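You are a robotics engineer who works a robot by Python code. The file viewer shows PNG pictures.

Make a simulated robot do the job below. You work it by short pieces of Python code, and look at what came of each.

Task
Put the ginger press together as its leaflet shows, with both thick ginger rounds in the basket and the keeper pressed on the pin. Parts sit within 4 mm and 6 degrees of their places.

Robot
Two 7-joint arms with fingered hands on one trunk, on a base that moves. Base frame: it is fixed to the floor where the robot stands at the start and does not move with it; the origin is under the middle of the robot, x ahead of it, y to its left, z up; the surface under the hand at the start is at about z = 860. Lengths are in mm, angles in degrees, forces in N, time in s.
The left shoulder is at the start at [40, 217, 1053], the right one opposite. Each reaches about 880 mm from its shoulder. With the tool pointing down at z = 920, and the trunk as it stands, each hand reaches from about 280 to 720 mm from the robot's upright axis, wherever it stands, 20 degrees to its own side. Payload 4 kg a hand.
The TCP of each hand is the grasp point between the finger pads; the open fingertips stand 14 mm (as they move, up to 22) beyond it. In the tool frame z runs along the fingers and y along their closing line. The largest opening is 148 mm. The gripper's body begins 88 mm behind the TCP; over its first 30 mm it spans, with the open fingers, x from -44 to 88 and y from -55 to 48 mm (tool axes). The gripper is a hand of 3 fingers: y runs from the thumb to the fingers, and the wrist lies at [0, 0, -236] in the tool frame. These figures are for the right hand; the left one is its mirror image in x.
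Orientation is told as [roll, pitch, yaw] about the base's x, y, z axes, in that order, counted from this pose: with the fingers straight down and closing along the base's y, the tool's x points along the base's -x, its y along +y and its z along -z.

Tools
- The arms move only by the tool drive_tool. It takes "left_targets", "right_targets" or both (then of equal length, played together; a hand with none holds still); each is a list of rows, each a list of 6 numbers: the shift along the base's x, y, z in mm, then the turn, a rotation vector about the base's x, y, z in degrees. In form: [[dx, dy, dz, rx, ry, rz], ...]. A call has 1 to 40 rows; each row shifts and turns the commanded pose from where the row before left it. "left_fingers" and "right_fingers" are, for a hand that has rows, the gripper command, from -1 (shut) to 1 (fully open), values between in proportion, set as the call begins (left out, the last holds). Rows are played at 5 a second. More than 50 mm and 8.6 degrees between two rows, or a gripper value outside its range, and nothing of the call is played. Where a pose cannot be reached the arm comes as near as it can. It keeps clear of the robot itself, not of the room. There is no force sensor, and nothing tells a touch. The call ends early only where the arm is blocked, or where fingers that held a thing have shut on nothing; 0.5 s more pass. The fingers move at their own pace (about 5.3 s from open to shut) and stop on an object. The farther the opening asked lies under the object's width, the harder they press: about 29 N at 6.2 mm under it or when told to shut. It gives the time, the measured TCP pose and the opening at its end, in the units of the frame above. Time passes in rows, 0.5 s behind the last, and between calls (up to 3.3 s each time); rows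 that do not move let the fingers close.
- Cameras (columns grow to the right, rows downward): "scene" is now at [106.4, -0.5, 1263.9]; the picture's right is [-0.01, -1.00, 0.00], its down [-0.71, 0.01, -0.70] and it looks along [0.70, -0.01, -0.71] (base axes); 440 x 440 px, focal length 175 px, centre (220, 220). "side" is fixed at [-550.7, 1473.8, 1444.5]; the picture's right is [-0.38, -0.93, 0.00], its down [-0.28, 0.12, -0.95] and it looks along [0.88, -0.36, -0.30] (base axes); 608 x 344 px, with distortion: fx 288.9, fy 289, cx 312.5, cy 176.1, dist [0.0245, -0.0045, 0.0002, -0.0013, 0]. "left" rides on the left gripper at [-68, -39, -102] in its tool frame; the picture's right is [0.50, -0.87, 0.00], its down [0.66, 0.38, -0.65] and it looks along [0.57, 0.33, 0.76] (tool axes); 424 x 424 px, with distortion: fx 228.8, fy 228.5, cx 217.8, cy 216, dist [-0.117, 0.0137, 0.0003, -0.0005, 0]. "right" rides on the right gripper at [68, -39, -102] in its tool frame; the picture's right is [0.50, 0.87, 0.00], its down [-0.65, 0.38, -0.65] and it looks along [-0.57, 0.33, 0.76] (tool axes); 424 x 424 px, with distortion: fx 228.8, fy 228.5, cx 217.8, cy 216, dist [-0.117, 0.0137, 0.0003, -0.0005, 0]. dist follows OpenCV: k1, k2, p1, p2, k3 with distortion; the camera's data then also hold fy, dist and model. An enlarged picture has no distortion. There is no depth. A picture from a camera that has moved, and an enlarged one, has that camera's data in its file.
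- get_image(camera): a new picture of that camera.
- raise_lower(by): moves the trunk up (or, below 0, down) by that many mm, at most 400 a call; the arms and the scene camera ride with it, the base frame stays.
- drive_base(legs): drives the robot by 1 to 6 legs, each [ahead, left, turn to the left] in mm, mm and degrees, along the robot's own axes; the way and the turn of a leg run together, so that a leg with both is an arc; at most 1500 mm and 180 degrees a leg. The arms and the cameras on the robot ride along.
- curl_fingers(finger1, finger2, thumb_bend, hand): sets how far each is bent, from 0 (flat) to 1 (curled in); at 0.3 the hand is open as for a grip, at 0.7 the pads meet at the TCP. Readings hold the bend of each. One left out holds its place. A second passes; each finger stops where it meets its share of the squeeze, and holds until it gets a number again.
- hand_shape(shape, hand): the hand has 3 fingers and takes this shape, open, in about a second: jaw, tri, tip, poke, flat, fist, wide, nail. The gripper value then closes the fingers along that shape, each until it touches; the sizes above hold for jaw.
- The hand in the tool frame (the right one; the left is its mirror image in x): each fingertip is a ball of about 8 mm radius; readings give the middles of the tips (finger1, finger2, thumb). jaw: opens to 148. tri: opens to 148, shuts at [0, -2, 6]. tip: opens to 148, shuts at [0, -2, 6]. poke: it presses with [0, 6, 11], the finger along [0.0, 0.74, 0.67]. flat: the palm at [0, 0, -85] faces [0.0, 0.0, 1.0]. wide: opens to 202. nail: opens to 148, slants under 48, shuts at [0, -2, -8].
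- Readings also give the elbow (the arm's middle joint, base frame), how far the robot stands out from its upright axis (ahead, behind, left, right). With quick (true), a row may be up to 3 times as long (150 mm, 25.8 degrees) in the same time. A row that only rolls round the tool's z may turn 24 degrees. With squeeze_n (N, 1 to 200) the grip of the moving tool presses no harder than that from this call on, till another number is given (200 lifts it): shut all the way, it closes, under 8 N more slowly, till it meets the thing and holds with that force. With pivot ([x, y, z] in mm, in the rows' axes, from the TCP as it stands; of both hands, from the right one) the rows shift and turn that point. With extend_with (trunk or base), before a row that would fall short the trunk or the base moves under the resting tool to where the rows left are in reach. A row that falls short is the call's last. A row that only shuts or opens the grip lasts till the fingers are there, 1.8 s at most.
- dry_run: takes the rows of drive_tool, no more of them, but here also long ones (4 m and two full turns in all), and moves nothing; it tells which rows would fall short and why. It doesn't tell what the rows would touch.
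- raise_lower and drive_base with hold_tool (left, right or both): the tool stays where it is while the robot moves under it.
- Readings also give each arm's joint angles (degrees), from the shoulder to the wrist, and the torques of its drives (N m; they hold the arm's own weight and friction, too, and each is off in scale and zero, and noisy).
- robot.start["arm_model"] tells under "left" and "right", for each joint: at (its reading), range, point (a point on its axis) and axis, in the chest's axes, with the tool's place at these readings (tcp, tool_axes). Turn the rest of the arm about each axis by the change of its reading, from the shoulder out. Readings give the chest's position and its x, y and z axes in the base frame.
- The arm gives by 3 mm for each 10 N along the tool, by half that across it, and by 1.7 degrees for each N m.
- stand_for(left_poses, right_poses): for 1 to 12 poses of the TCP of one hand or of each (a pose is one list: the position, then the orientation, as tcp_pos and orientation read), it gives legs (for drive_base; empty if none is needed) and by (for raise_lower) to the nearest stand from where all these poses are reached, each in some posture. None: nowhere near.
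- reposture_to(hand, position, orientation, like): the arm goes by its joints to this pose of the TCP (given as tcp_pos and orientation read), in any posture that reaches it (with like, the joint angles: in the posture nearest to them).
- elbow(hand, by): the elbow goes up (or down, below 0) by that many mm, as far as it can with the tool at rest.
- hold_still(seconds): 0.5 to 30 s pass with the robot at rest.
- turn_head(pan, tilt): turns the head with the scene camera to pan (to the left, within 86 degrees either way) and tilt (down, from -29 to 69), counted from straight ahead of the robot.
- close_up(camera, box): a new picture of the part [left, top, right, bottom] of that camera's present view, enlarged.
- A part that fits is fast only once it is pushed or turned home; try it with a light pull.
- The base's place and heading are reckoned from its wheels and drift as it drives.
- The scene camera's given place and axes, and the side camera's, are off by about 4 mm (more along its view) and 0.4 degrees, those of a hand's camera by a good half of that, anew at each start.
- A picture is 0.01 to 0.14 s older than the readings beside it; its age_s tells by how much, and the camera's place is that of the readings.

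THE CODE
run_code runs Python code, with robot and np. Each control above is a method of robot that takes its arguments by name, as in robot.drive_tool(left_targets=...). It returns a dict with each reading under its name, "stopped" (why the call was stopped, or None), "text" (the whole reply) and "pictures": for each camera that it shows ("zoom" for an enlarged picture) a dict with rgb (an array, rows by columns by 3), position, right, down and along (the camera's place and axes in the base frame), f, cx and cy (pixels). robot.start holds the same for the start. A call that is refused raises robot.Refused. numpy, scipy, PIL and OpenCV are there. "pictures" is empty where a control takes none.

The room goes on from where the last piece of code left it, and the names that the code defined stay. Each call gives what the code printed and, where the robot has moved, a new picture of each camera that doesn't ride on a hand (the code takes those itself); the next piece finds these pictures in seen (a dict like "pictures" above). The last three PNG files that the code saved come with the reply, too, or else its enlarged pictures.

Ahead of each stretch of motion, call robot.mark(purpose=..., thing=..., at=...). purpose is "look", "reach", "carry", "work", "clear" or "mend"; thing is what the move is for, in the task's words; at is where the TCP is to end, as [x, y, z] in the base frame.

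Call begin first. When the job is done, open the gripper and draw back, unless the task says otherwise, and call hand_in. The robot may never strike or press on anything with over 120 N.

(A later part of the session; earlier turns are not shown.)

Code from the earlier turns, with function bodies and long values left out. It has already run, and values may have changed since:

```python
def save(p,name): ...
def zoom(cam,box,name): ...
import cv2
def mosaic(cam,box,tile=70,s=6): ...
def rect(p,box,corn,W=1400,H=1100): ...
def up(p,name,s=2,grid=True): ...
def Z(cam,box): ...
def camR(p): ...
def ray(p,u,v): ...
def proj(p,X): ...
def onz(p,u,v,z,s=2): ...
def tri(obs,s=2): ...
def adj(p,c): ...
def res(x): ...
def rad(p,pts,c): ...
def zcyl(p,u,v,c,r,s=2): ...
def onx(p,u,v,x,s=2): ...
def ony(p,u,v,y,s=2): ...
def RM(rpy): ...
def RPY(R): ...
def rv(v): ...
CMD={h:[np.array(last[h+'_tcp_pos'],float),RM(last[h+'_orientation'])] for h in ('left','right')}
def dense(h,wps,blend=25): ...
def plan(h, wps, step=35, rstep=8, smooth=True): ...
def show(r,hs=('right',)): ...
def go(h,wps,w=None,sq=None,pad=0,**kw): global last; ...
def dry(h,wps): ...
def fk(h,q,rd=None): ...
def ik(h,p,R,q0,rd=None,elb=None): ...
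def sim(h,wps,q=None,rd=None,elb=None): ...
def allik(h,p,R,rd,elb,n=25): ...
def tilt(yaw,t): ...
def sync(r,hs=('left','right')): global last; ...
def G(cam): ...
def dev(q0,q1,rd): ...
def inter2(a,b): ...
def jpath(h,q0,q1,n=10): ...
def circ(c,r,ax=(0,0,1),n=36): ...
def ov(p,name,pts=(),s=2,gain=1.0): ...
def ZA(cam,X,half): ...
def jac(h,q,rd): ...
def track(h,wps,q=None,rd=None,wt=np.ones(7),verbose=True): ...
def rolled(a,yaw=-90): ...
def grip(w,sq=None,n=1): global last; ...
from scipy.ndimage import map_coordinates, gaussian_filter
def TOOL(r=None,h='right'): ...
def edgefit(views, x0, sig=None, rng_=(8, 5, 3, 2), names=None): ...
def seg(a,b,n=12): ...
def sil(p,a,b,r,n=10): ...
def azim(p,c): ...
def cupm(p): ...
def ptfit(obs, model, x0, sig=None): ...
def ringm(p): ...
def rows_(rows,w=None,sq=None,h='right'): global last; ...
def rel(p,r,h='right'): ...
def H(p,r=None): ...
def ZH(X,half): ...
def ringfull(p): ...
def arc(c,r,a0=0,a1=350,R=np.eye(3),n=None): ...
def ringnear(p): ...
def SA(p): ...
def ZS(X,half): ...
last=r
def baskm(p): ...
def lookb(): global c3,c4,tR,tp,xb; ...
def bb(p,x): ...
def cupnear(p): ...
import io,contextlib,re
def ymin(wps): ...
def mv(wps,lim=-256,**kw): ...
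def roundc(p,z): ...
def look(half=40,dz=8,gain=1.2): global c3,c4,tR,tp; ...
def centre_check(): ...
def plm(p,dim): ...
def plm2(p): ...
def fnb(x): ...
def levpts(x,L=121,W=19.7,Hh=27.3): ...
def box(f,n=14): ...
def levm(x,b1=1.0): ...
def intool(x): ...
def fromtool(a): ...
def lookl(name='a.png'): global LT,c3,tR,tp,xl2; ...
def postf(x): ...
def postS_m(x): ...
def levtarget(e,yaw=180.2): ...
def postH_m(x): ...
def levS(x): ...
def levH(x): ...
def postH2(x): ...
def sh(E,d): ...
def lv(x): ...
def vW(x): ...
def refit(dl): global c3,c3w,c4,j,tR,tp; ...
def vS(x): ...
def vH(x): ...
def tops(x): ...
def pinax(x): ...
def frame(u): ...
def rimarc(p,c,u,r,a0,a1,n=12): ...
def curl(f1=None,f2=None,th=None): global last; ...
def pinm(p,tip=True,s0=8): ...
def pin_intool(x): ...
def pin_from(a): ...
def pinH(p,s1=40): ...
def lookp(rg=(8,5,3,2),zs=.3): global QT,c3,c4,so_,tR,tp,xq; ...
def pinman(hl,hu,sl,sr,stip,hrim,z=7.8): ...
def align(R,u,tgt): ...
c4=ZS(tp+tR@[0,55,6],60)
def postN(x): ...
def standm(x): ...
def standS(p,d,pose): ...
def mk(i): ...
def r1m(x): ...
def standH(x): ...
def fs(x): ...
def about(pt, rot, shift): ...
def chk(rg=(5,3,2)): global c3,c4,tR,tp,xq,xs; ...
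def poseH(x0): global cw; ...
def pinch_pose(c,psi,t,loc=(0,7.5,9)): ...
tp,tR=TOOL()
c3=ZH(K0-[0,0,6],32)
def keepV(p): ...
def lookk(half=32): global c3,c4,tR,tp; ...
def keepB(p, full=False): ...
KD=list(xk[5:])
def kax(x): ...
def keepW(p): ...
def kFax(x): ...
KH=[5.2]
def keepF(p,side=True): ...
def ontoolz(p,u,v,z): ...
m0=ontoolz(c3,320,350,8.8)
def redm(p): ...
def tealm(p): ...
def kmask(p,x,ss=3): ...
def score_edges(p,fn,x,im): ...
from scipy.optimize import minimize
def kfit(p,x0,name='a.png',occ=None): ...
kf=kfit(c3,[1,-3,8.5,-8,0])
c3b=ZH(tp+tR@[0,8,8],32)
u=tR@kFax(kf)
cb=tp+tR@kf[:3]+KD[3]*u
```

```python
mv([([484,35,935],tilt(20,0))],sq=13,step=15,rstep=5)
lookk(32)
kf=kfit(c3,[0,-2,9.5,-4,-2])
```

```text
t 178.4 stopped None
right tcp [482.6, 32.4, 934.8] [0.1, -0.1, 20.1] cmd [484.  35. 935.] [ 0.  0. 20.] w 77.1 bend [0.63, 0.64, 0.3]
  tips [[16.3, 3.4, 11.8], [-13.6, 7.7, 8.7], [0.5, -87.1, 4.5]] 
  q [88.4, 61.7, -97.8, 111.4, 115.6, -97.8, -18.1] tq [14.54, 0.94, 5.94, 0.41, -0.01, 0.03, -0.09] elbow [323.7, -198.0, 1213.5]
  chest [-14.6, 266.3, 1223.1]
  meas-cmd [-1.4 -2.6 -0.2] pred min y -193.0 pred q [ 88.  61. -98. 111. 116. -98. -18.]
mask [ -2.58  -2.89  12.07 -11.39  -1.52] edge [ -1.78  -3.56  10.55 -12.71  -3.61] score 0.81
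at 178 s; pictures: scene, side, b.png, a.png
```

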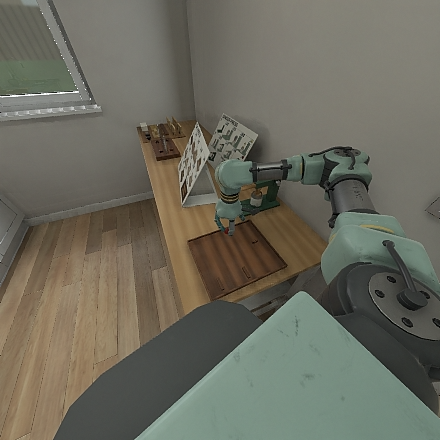

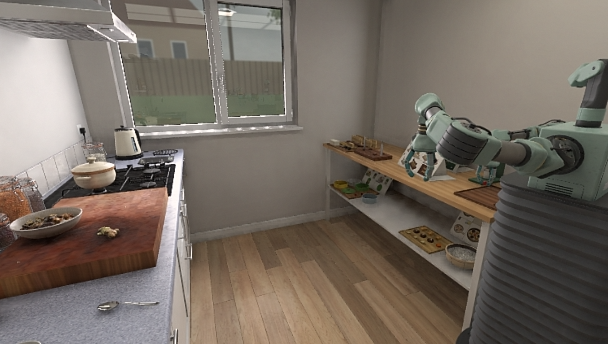

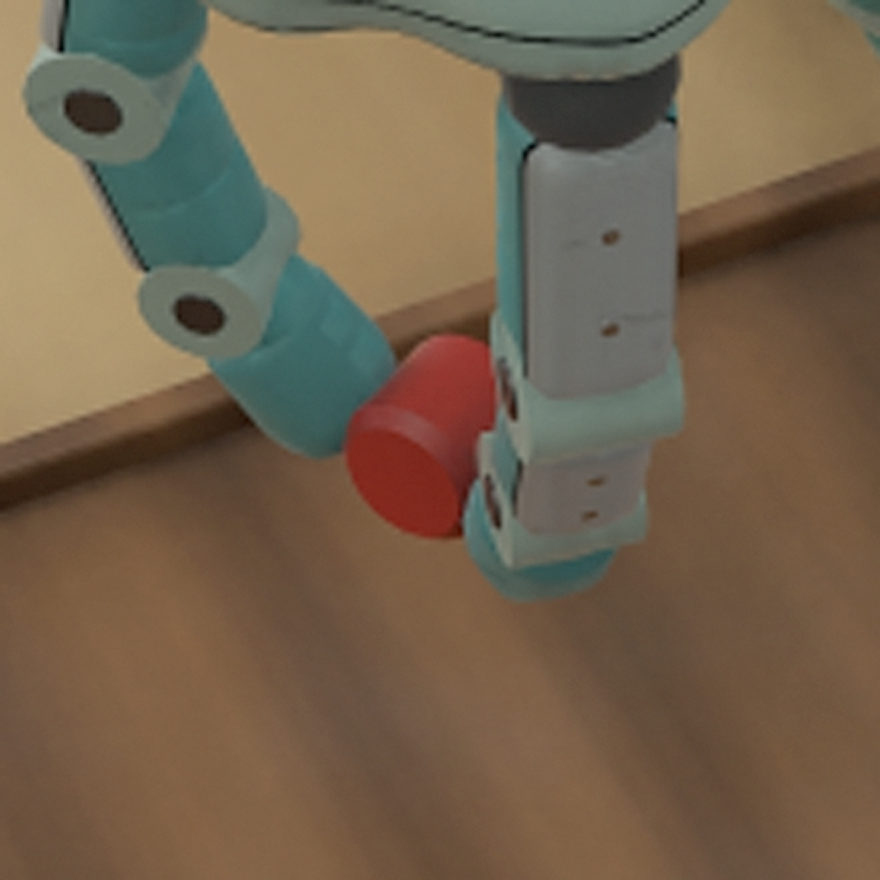

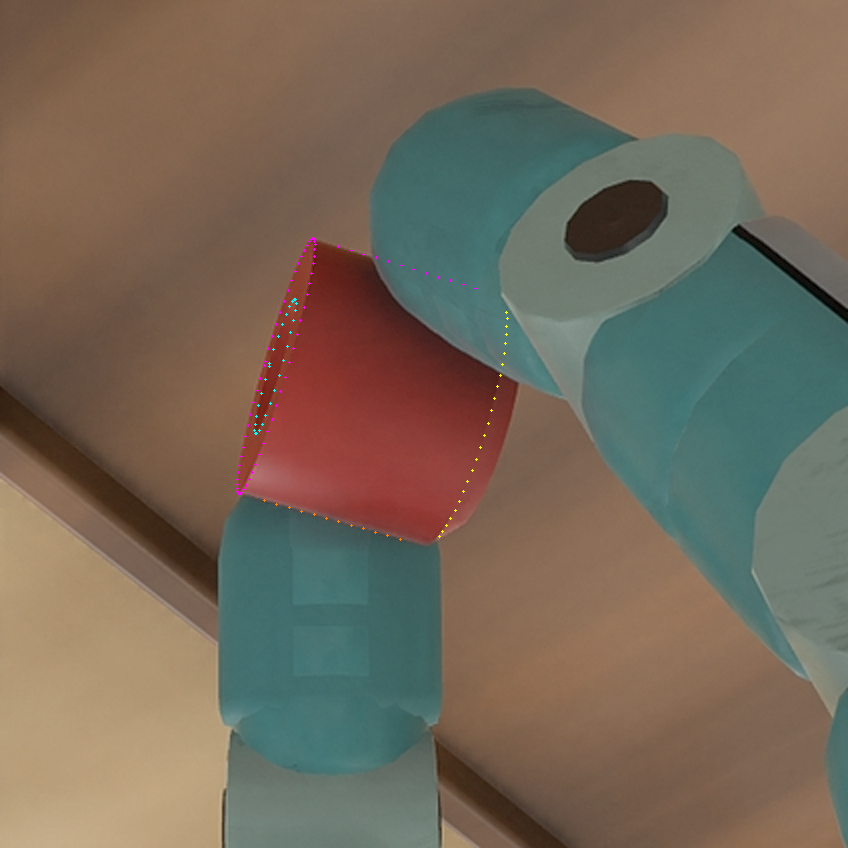

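```python
robot.mark(purpose='mend',thing='keeper',at=[484,35,888])
rows_([[0,0,-22],[0,0,-18],[0,0,-7]],sq=9)
lookk(32)
kf=kfit(c3,kf)
```

```text
t 179.5 stopped None
right tcp [483.2, 33.8, 889.1] [0.0, 0.0, 20.2] cmd [484.  35. 888.] [ 0.  0. 20.] w 76.0 bend [0.64, 0.64, 0.3]
  tips [[14.8, -0.3, 12.8], [-13.6, 7.7, 8.7], [-0.1, -89.0, 4.2]] 
  q [81.9, 60.6, -97.8, 109.3, 108.5, -92.1, -20.6] tq [13.45, 1.81, 5.55, 0.55, -0.17, 0.04, -0.17] elbow [327.2, -193.2, 1190.2]
  chest [-15.0, 266.5, 1223.1]
mask [ -2.03  -4.89   9.62 -19.41  -2.98] edge [ -2.9   -4.26  10.56 -19.9   -4.37] score 0.78
at 179 s; pictures: scene, side, b.png, a.png
```

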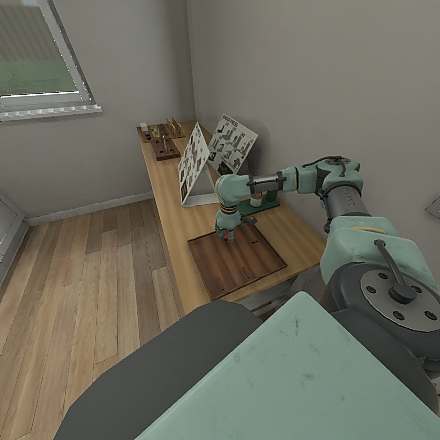

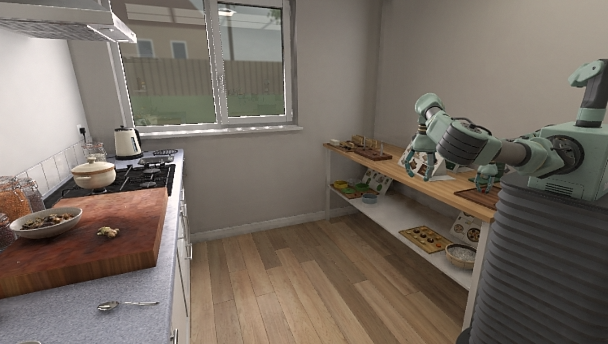

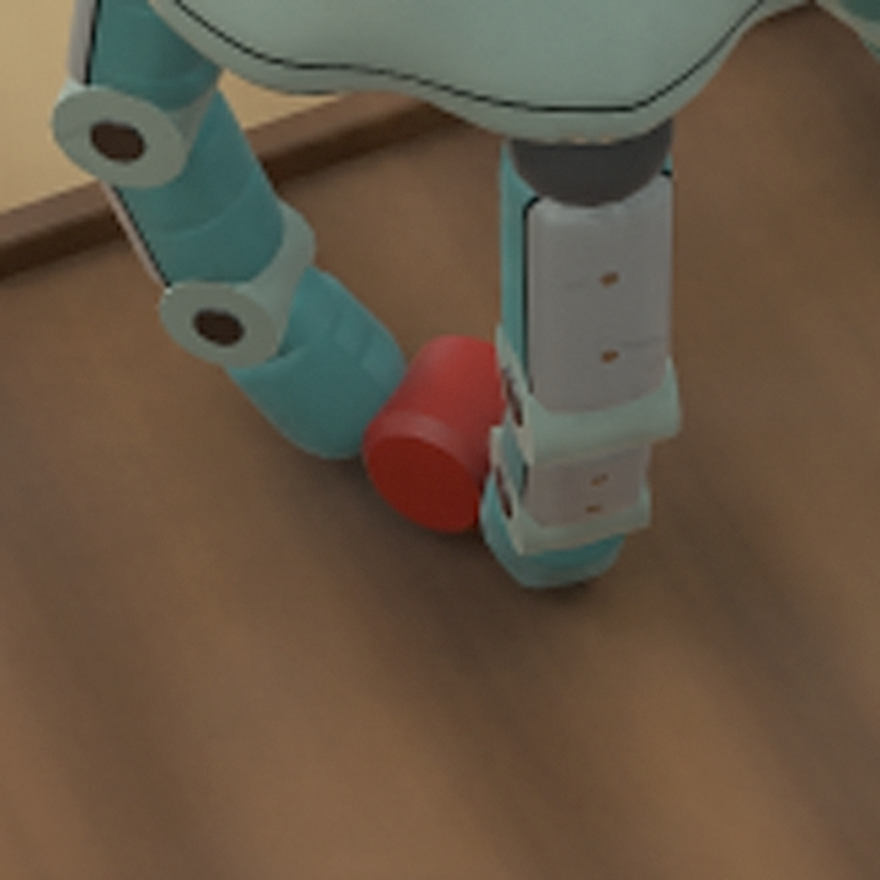

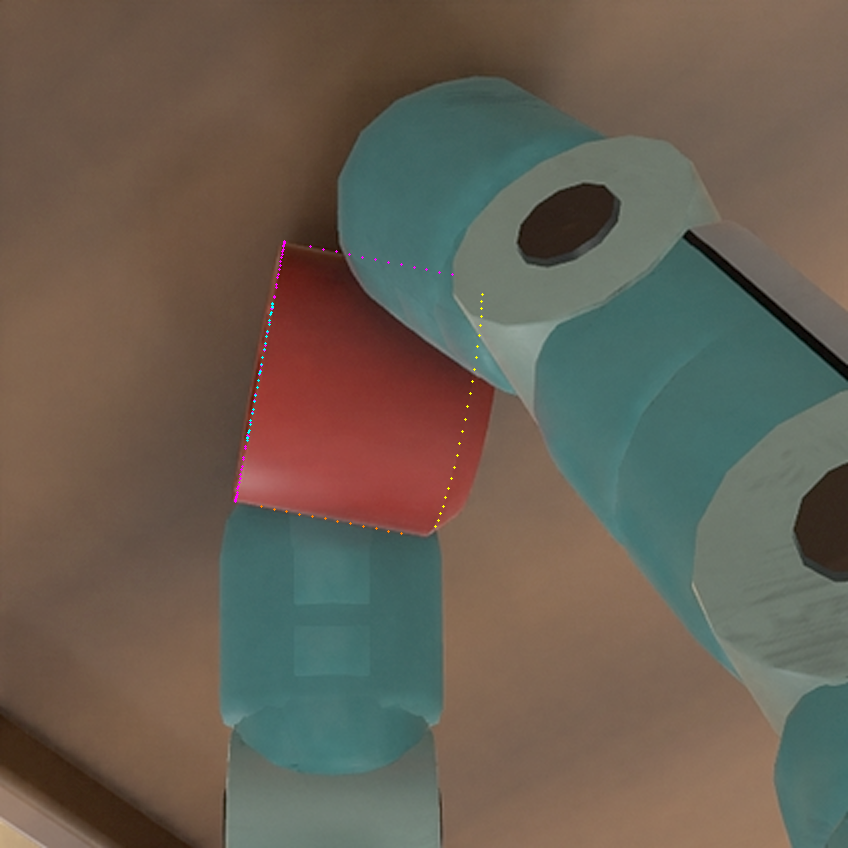

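```python
curl(0.648,0.648)
lookk(32)
kf=kfit(c3,[-1,-1,8.5,-12,-3])
```

```text
t 180.9 None bend [0.62, 0.64, 0.3] tips [[15.2, 11.7, 11.7], [-16.6, 9.8, 5.3], [-0.1, -89.0, 4.2]] w 86.4
mask [ 5.61 -0.88  5.01  7.47 -9.96] edge [ 4.88  0.4   5.84 11.89 -6.9 ] score 0.70
at 181 s; pictures: scene, side, b.png, a.png
```

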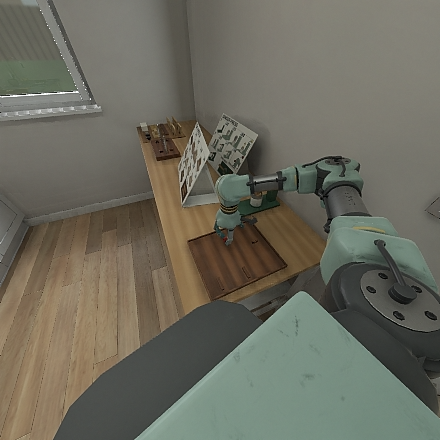

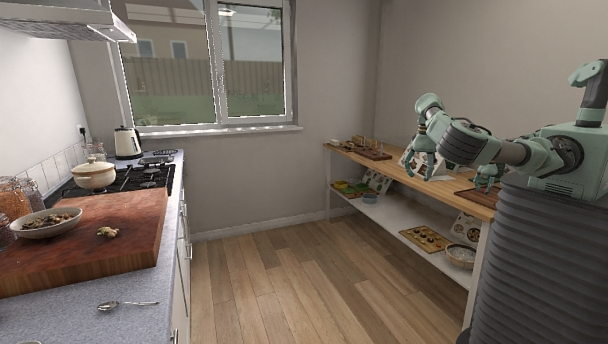

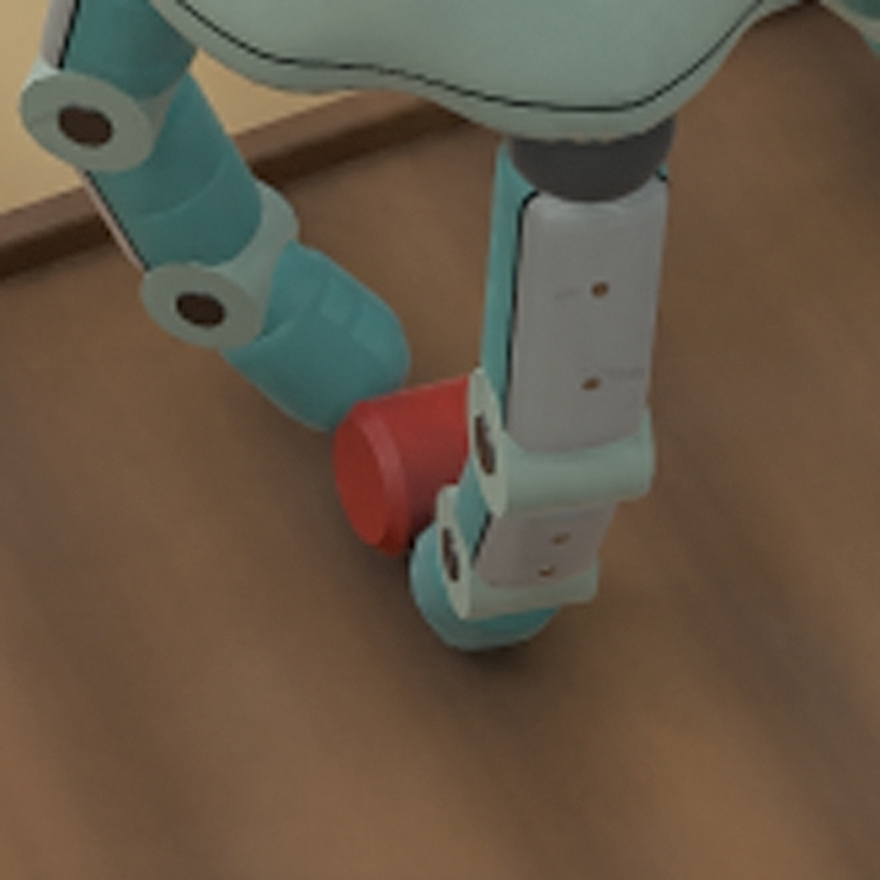

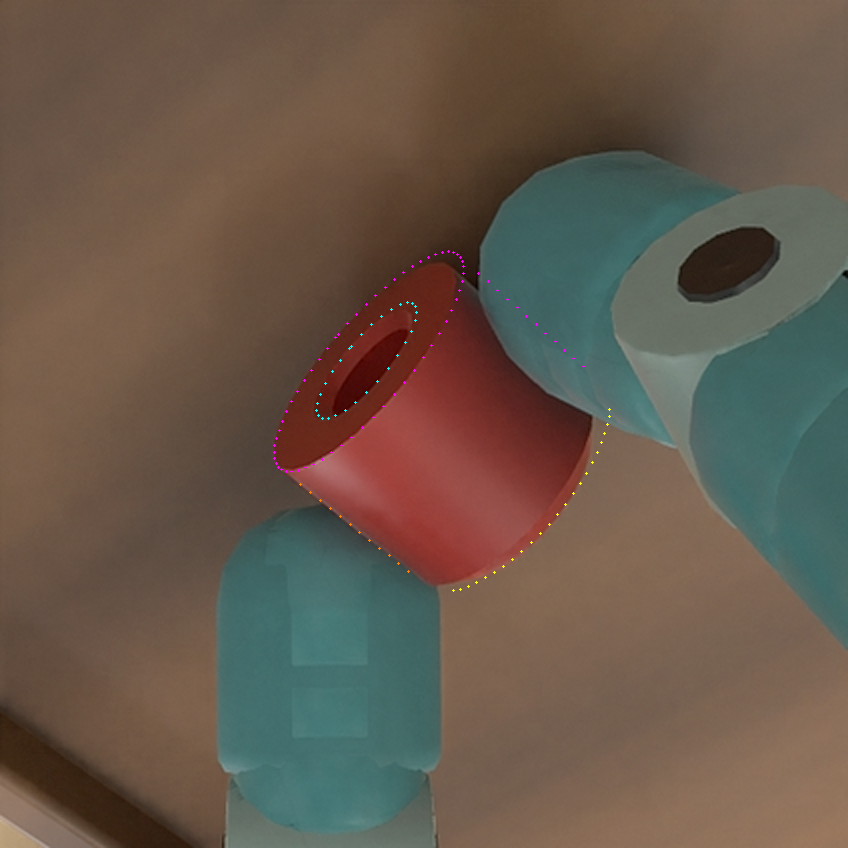

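```python
import linecache
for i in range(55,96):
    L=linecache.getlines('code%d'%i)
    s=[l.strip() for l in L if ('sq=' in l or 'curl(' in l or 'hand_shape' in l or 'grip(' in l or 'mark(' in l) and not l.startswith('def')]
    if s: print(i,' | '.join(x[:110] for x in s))
kf=kfit(c3,[3,1.5,9.5,12,-5])
```

```text
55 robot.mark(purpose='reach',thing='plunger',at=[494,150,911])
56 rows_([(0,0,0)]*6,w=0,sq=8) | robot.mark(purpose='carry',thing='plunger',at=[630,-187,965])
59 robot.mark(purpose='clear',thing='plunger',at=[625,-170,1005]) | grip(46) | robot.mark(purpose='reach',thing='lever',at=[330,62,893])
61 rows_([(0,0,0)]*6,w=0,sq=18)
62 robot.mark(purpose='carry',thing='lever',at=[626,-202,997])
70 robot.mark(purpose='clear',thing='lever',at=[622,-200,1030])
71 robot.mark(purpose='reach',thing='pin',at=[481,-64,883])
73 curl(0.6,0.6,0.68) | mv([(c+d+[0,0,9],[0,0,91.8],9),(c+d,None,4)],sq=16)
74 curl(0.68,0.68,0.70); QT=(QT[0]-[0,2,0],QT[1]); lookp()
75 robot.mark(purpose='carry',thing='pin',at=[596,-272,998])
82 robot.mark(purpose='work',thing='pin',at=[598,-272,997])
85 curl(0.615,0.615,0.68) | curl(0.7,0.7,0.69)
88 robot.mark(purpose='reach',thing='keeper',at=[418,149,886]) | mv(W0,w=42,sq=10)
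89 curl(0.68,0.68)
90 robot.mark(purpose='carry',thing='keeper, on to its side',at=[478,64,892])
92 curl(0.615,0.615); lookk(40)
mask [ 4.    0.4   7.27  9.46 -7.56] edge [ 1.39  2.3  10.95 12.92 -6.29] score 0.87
at 181 s; pictures: a.png
```

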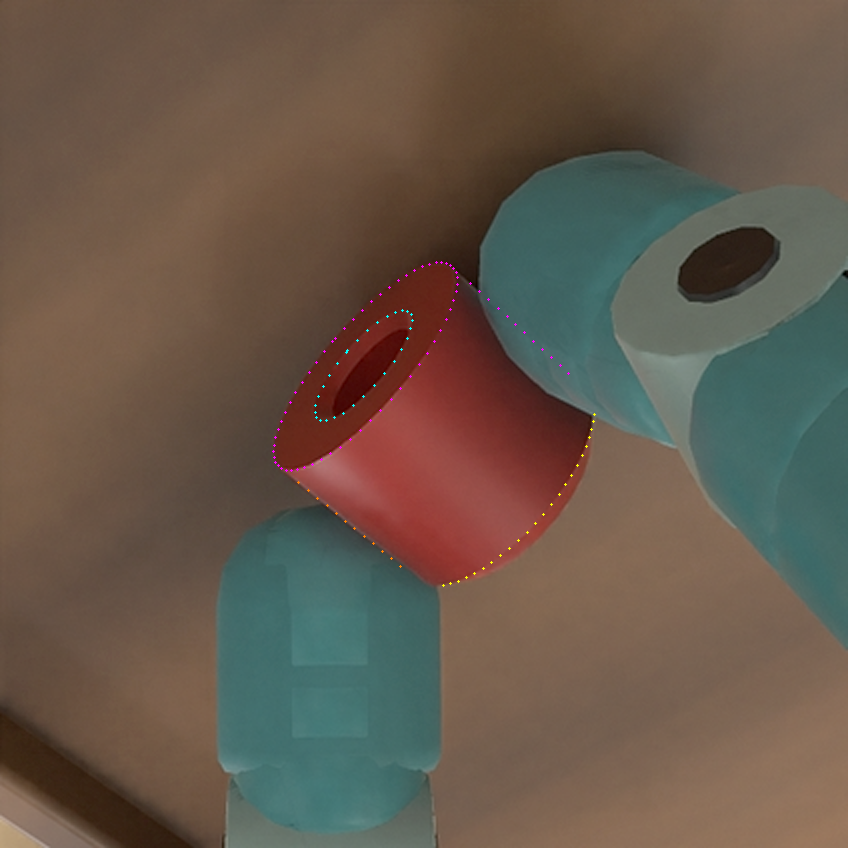

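```python
rows_([[0,0,-3]],sq=10)
curl(0.605,0.605)
lookk(32)
kf=kfit(c3,[1,2.3,10,12,0])
print(tp+tR@kf[:3])
```

```text
t 182.2 stopped None
right tcp [483.8, 32.7, 887.9] [0.1, 0.1, 20.2] cmd [484.  35. 885.] [ 0.  0. 20.] w 93.2 bend [0.59, 0.63, 0.31]
  tips [[15.7, 19.4, 11.8], [-16.6, 9.8, 5.3], [0.5, -88.8, 4.6]] 
  q [81.7, 60.5, -97.7, 108.9, 108.7, -92.1, -21.0] tq [11.94, 0.94, 4.6, 0.47, -0.16, 0.34, -0.13] elbow [328.7, -192.7, 1189.4]
  chest [-16.2, 267.1, 1222.7]
t 183.6 None bend [0.59, 0.6, 0.31] tips [[20.3, 15.6, 9.7], [-23.7, 12.4, 7.0], [0.5, -88.8, 4.6]] w 90.1
mask [ 2.52  7.11  8.72 15.13 -0.83] edge [ 1.52  7.77 10.24 14.8  -3.04] score 0.94
[480.42  40.52 875.29]
at 184 s; pictures: scene, side, b.png, a.png
```

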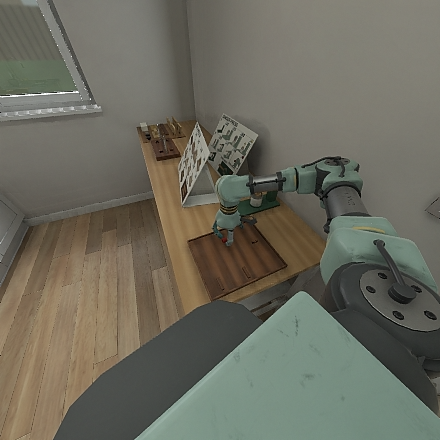

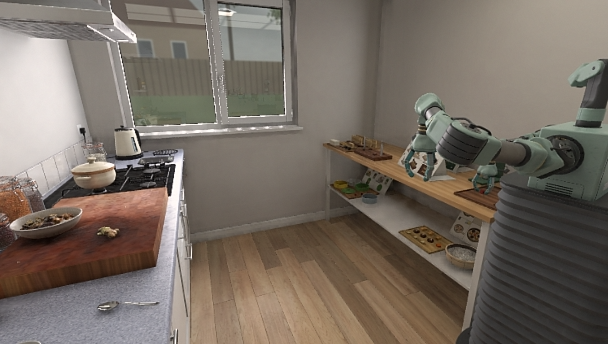

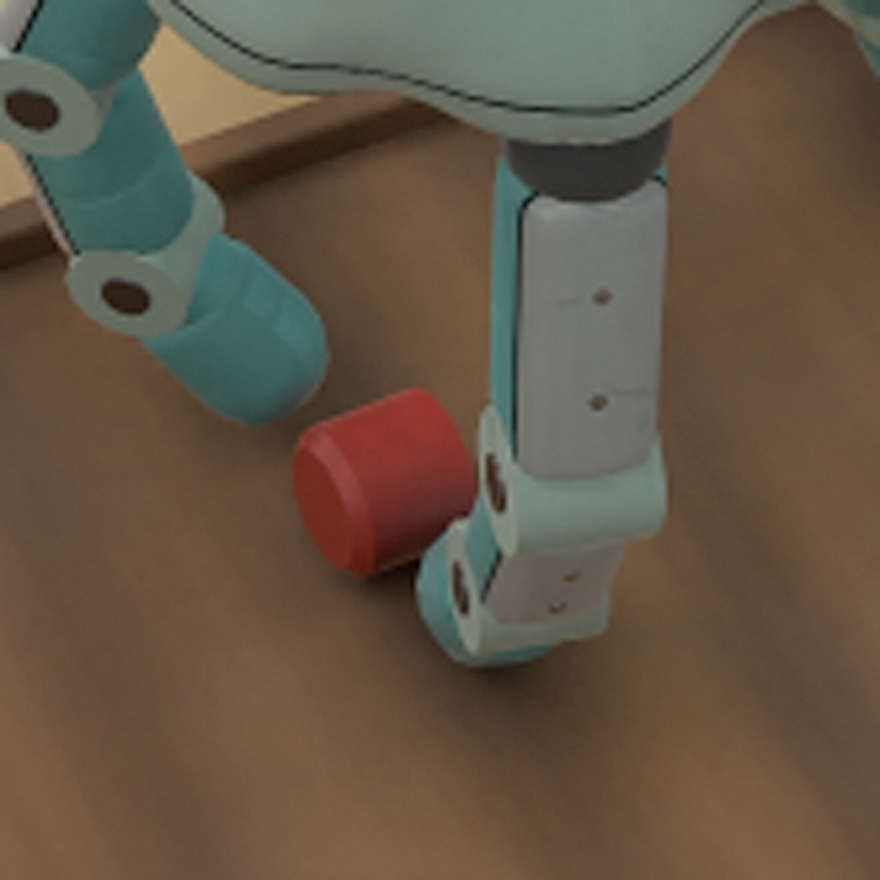

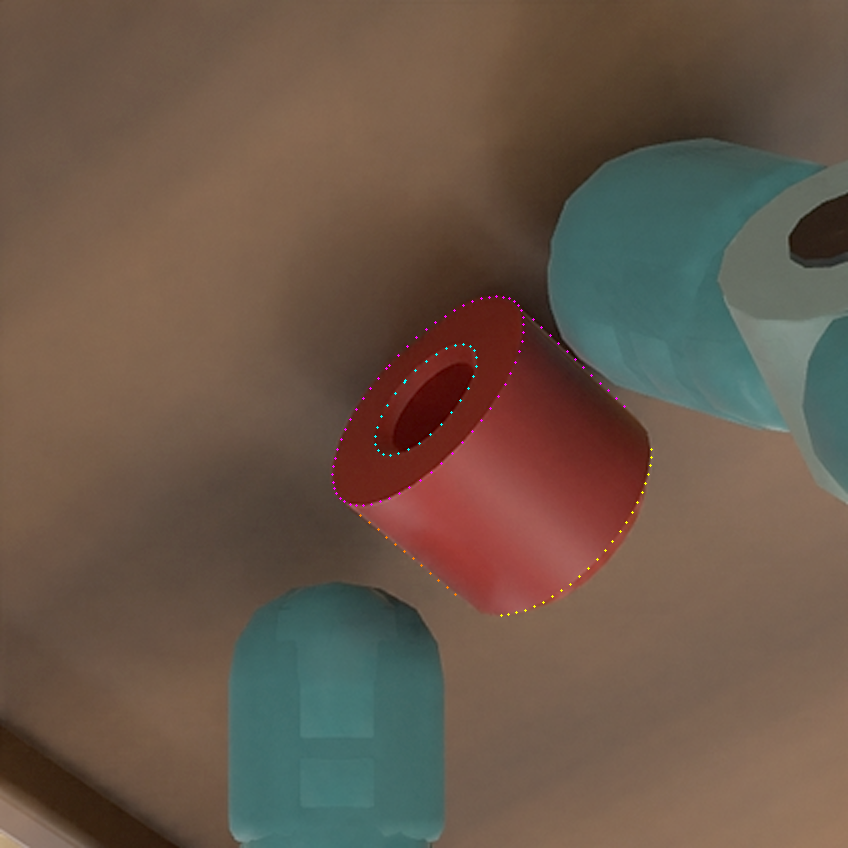

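```python
pw=tp+tR@(kf[:3]+10*kFax(kf))
Rn=rv([0,0,-14.8])@tR
Pn=pw-Rn@[-0.2,11.4,10.0]
Pc=CMD['right'][0]+(Pn-tp); Pc[2]=885.5
mv([(Pc,rv([0,0,-14.8])@CMD['right'][1])],rstep=4)
lookk(32)
kf=kfit(c3,[-0.2,1.4,10,0,0])
```

```text
t 185.0 stopped None
right tcp [479.6, 38.2, 884.7] [-0.1, 0.0, 5.1] cmd [479.83  40.36 885.5 ] [0.  0.  5.2] w 84.7 bend [0.58, 0.6, 0.31]
  tips [[28.1, 8.4, 9.1], [-23.7, 12.4, 7.0], [0.5, -88.8, 4.6]] 
  q [82.3, 60.1, -99.1, 110.3, 107.7, -91.3, -4.4] tq [14.25, 2.2, 5.45, 1.27, -0.03, 0.0, -0.1] elbow [329.7, -190.8, 1190.5]
  chest [-14.8, 266.3, 1222.4]
  meas-cmd [-0.23 -2.16 -0.8 ] pred min y -191.0 pred q [ 82.  59. -99. 109. 108. -91.  -5.]
mask [-1.2   3.05  9.29  2.6   0.93] edge [-1.05  2.57  8.83 -0.04 -3.21] score 0.93
at 185 s; pictures: scene, side, b.png, a.png
```

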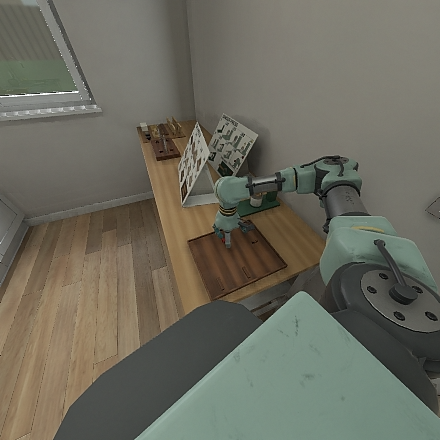

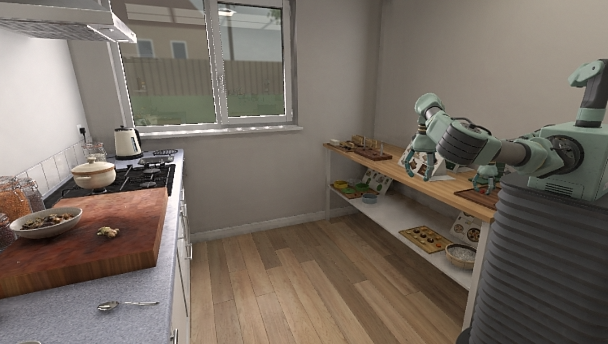

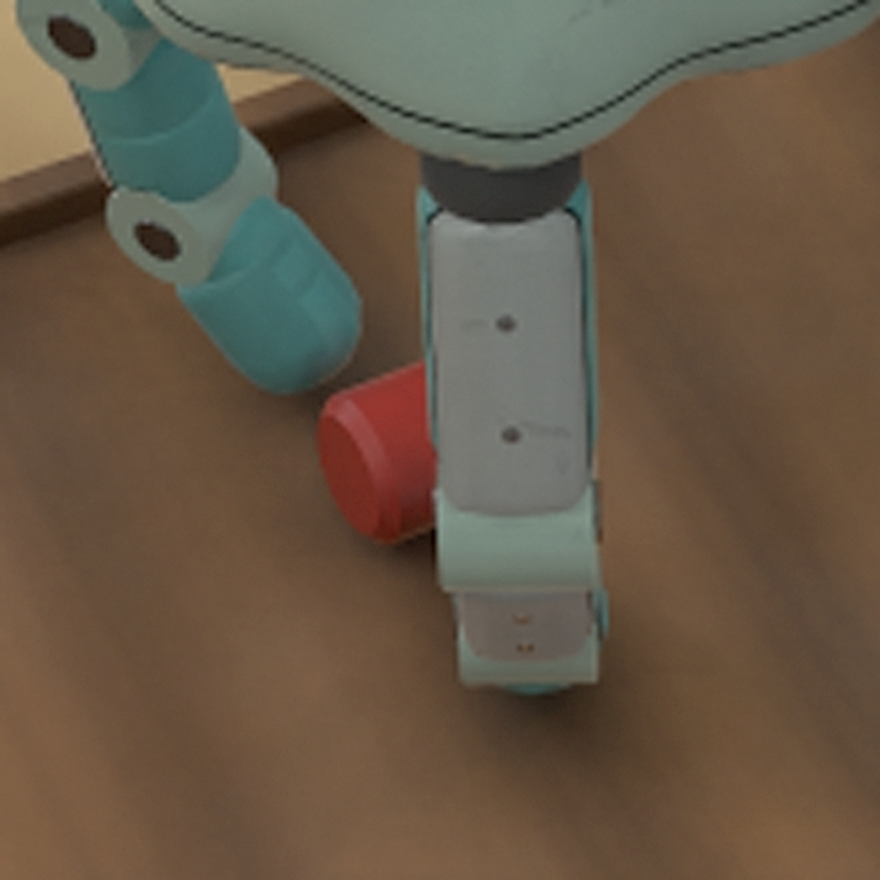

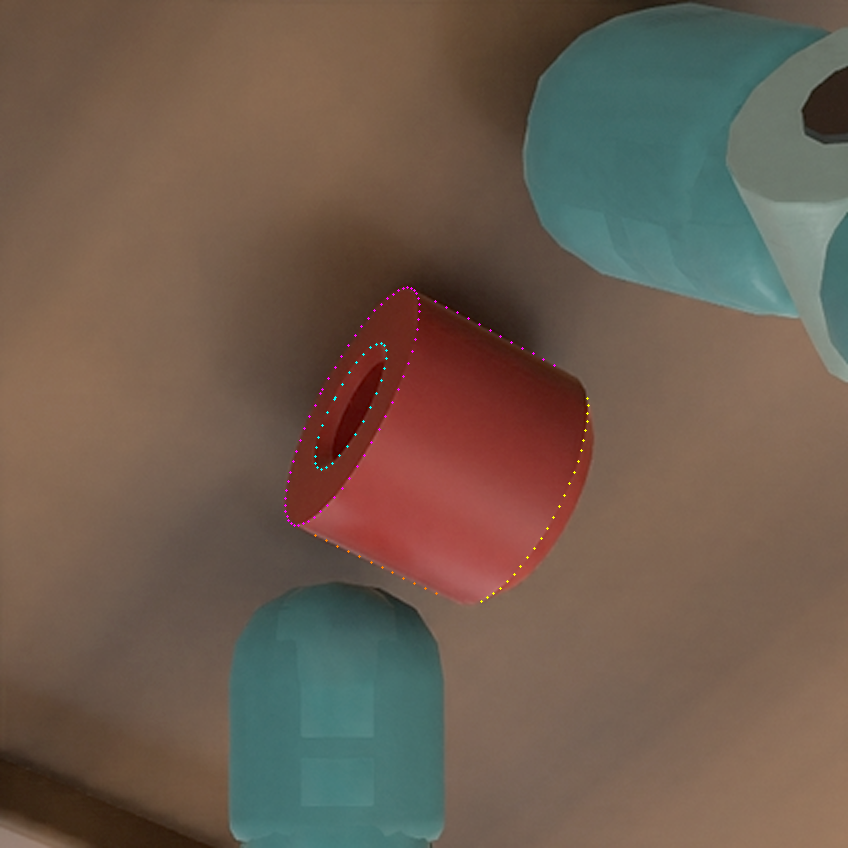

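```python
curl(0.57,0.57)
lookk(32)
kf=kfit(c3,kf)
print(tp,last['right_joint torques'])
```

```text
t 185.9 None bend [0.56, 0.56, 0.31] tips [[29.3, 16.6, 6.2], [-28.6, 17.6, 5.8], [0.5, -88.8, 4.6]] w 93.2
mask [-0.84  2.75  7.99  0.4  -0.29] edge [-1.16  2.9   8.61 -0.02 -3.23] score 0.94
[479.5  37.9 884.5] [14.15, 1.73, 5.8, 0.97, -0.02, 0.02, -0.13]
at 186 s; pictures: scene, side, b.png, a.png
```

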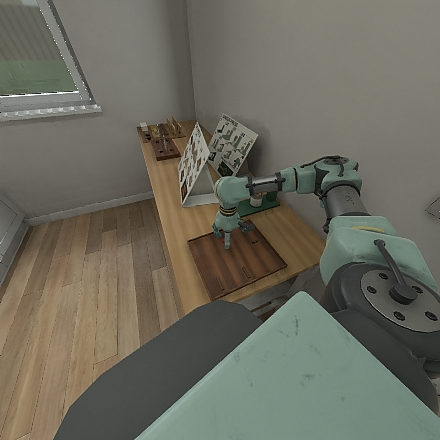

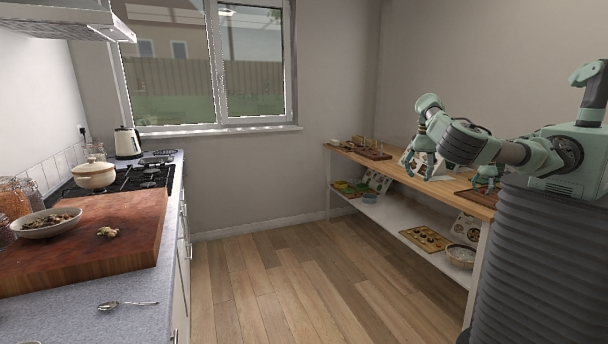

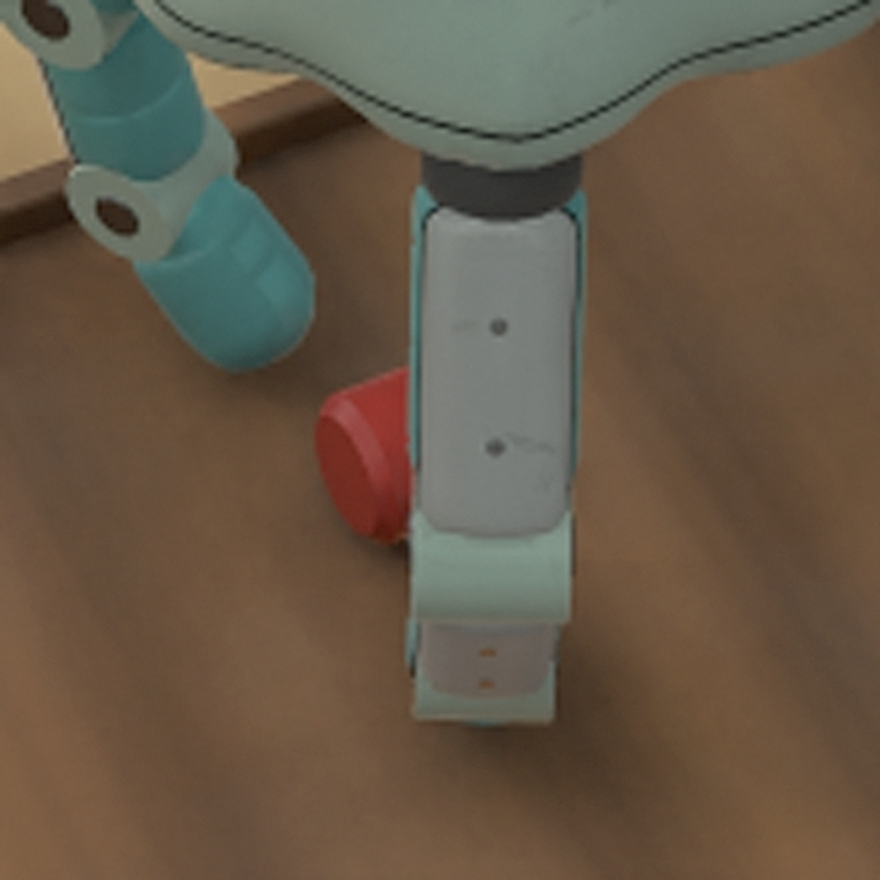

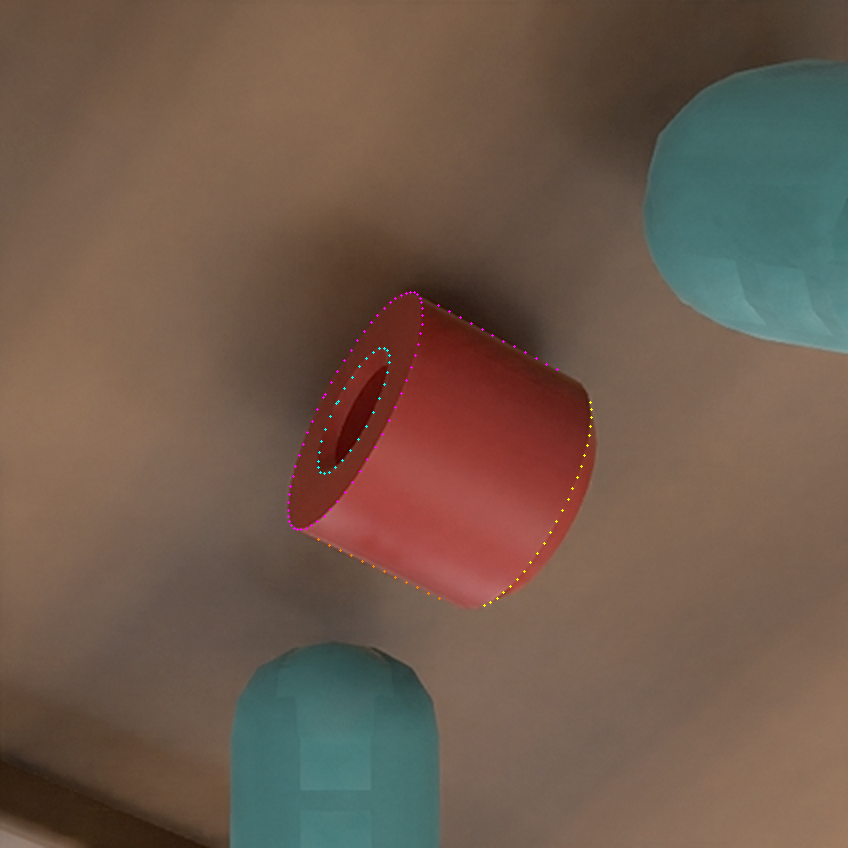

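```python
rows_([list(tR@[-0.9,1.4,-0.3])],sq=8)
curl(0.68,0.68)
lookk(32)
kf=kfit(c3,[-0.2,0.5,9,0,-2],'c.png'); print(tp,last['right_joint torques'])
robot.mark(purpose='carry',thing='keeper',at=[672,-271,996])
rows_([[0,0,3],[0,0,5]])
lookk(32)
kf=kfit(c3,kf)
```

```text
t 186.5 stopped None
right tcp [480.7, 38.6, 884.4] [-0.1, 0.0, 5.1] cmd [480.6   41.83 885.8 ] [0.  0.  5.2] w 94.5 bend [0.56, 0.56, 0.3]
  tips [[29.3, 16.6, 6.2], [-28.6, 17.6, 5.8], [0.6, -89.0, 3.8]] 
  q [82.4, 59.9, -99.1, 110.0, 107.8, -91.4, -4.4] tq [14.71, 1.14, 5.77, 0.76, 0.04, -0.07, -0.09] elbow [330.3, -190.0, 1192.4]
  chest [-14.8, 266.3, 1222.4]
t 187.8 None bend [0.61, 0.6, 0.3] tips [[20.4, 10.6, 7.9], [-21.2, 10.9, 9.2], [0.6, -89.0, 3.8]] w 86.8
mask [ 3.6  -1.25  3.74 -6.47 -1.55] edge [ 3.81 -0.64  4.65 -2.77 -7.35] score 0.58
[480.7  38.8 884.4] [14.22, 1.73, 5.71, 1.1, -0.02, 0.01, -0.14]
t 188.8 stopped None
right tcp [480.1, 39.9, 893.0] [-0.1, 0.0, 5.1] cmd [480.6   41.83 893.8 ] [0.  0.  5.2] w 81.9 bend [0.65, 0.64, 0.3]
  tips [[15.2, 6.8, 7.8], [-16.9, 8.6, 7.9], [0.6, -89.0, 3.8]] 
  q [83.4, 60.2, -99.0, 110.6, 109.0, -92.4, -3.9] tq [14.47, 1.44, 5.71, 0.6, -0.01, 0.0, -0.16] elbow [330.2, -192.3, 1194.2]
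  chest [-14.9, 266.3, 1222.4]
mask [ 1.16 -1.91  6.13 -2.24 -1.09] edge [-1.06 -0.53  8.81 -0.63  0.62] score 0.82
at 189 s; pictures: scene, side, c.png, b.png, a.png
```

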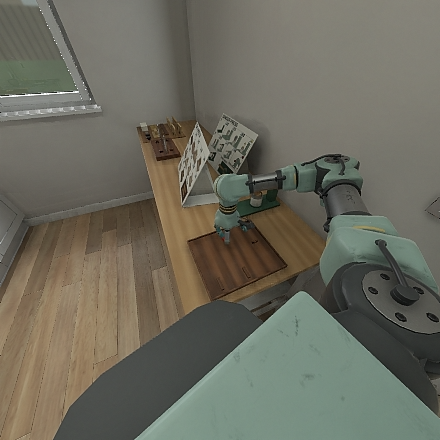

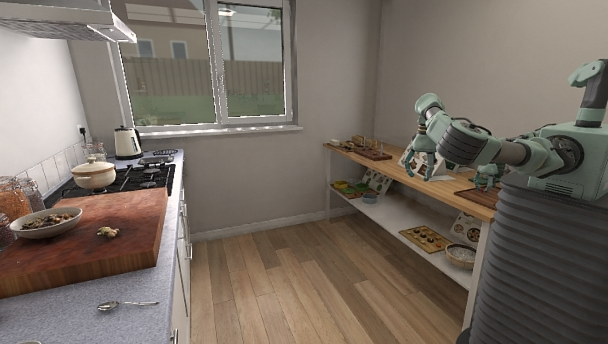

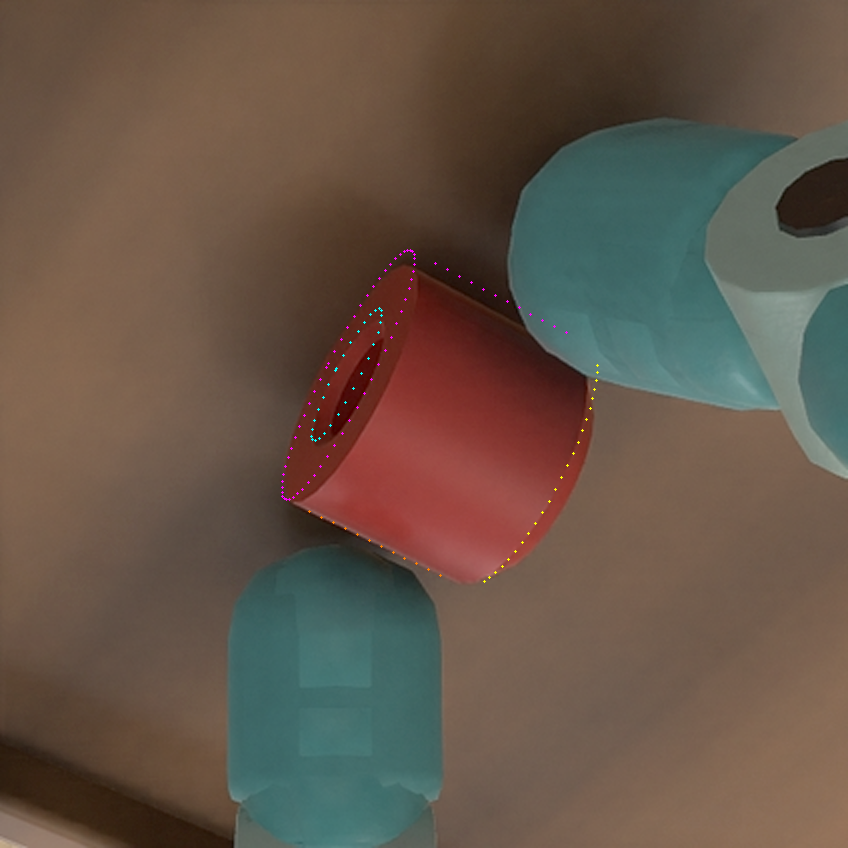

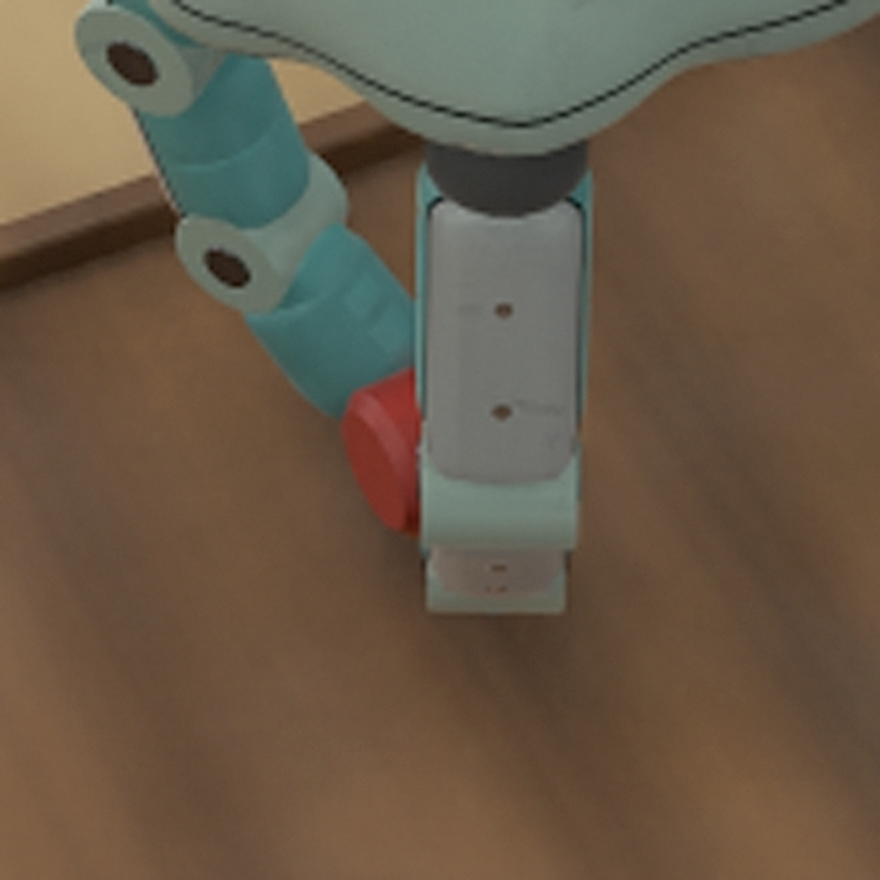

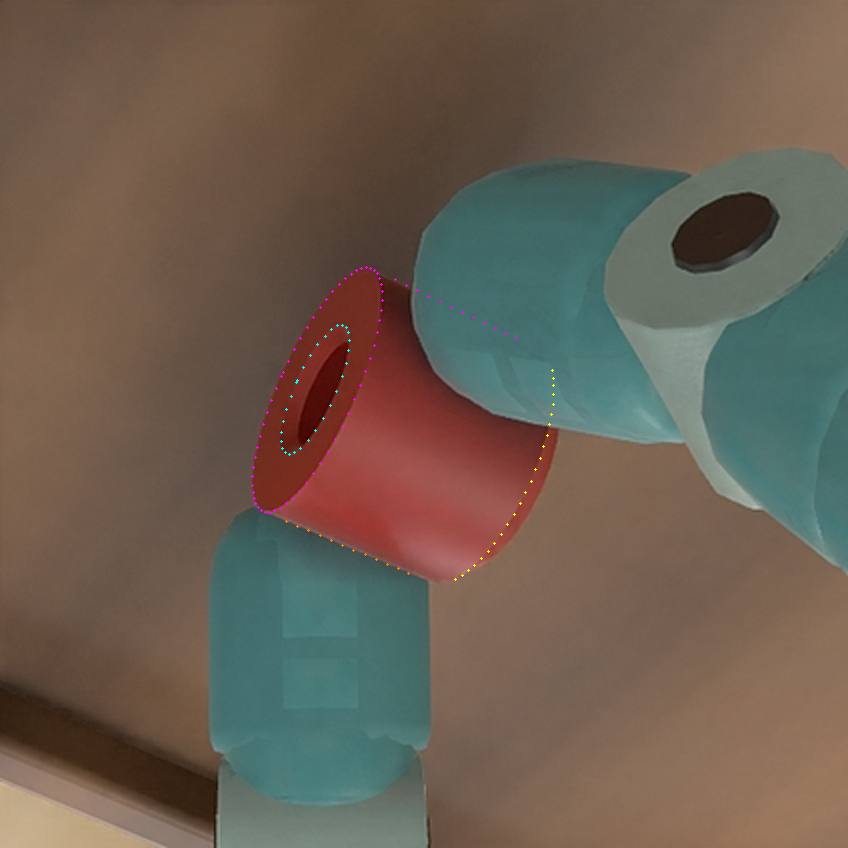

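```python
def kfit2(p,x0,name='a.png'):
    im=gaussian_filter(np.sqrt(p['rgb'].astype(float)),(0.8,0.8,0)); best=None
    for d in [(0,0,0,0,0),(0,0,0,4,0),(0,0,0,-4,0),(0,0,0,0,4),(0,0,0,0,-4),(1,0,0,0,0),(-1,0,0,0,0),(0,1,0,0,0),(0,-1,0,0,0),(-1,-.5,0,-4,0),(1,.5,0,4,0),(-2,-1,0,-8,0),(2,1,0,8,0)]:
        with contextlib.redirect_stdout(io.StringIO()): y=edgefit([(p,keepF(p))],np.array(x0[:5])+d,sig=[3,3,1.,20,20],rng_=(6,4,3,2,2))
        sc=score_edges(p,keepF(p),y,im)
        if best is None or sc>best[0]: best=(sc,y)
    print('keeper in hand',best[1],'score %.2f'%best[0])
    if name: ov(p,name,keepF(p)(best[1]),gain=1.3)
    return best[1]
mv([([505,-25,940],rv([-6,0,0])@tilt(-22,0))],step=25)
lookk(32)
kf=kfit2(c3,kf)
```

```text
t 190.8 stopped None
right tcp [505.4, -28.5, 940.0] [-5.5, -2.3, -21.8] cmd [505. -25. 940.] [ -5.57  -2.24 -21.89] w 82.0 bend [0.65, 0.64, 0.3]
  tips [[15.2, 6.8, 7.8], [-15.9, 7.6, 8.4], [0.6, -89.0, 3.8]] 
  q [92.5, 63.8, -102.3, 105.4, 116.5, -102.1, 18.0] tq [14.58, -0.93, 6.07, 0.44, 0.02, -0.14, -0.08] elbow [315.6, -207.9, 1224.8]
  chest [-14.9, 266.0, 1222.4]
  meas-cmd [ 0.4 -3.5  0. ] pred min y -203.0 pred q [  93.   63. -103.  105.  117. -102.   18.]
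keeper in hand [-1.09 -0.19  9.02 -1.65  0.51] score 0.82
at 191 s; pictures: scene, side, b.png, a.png
```

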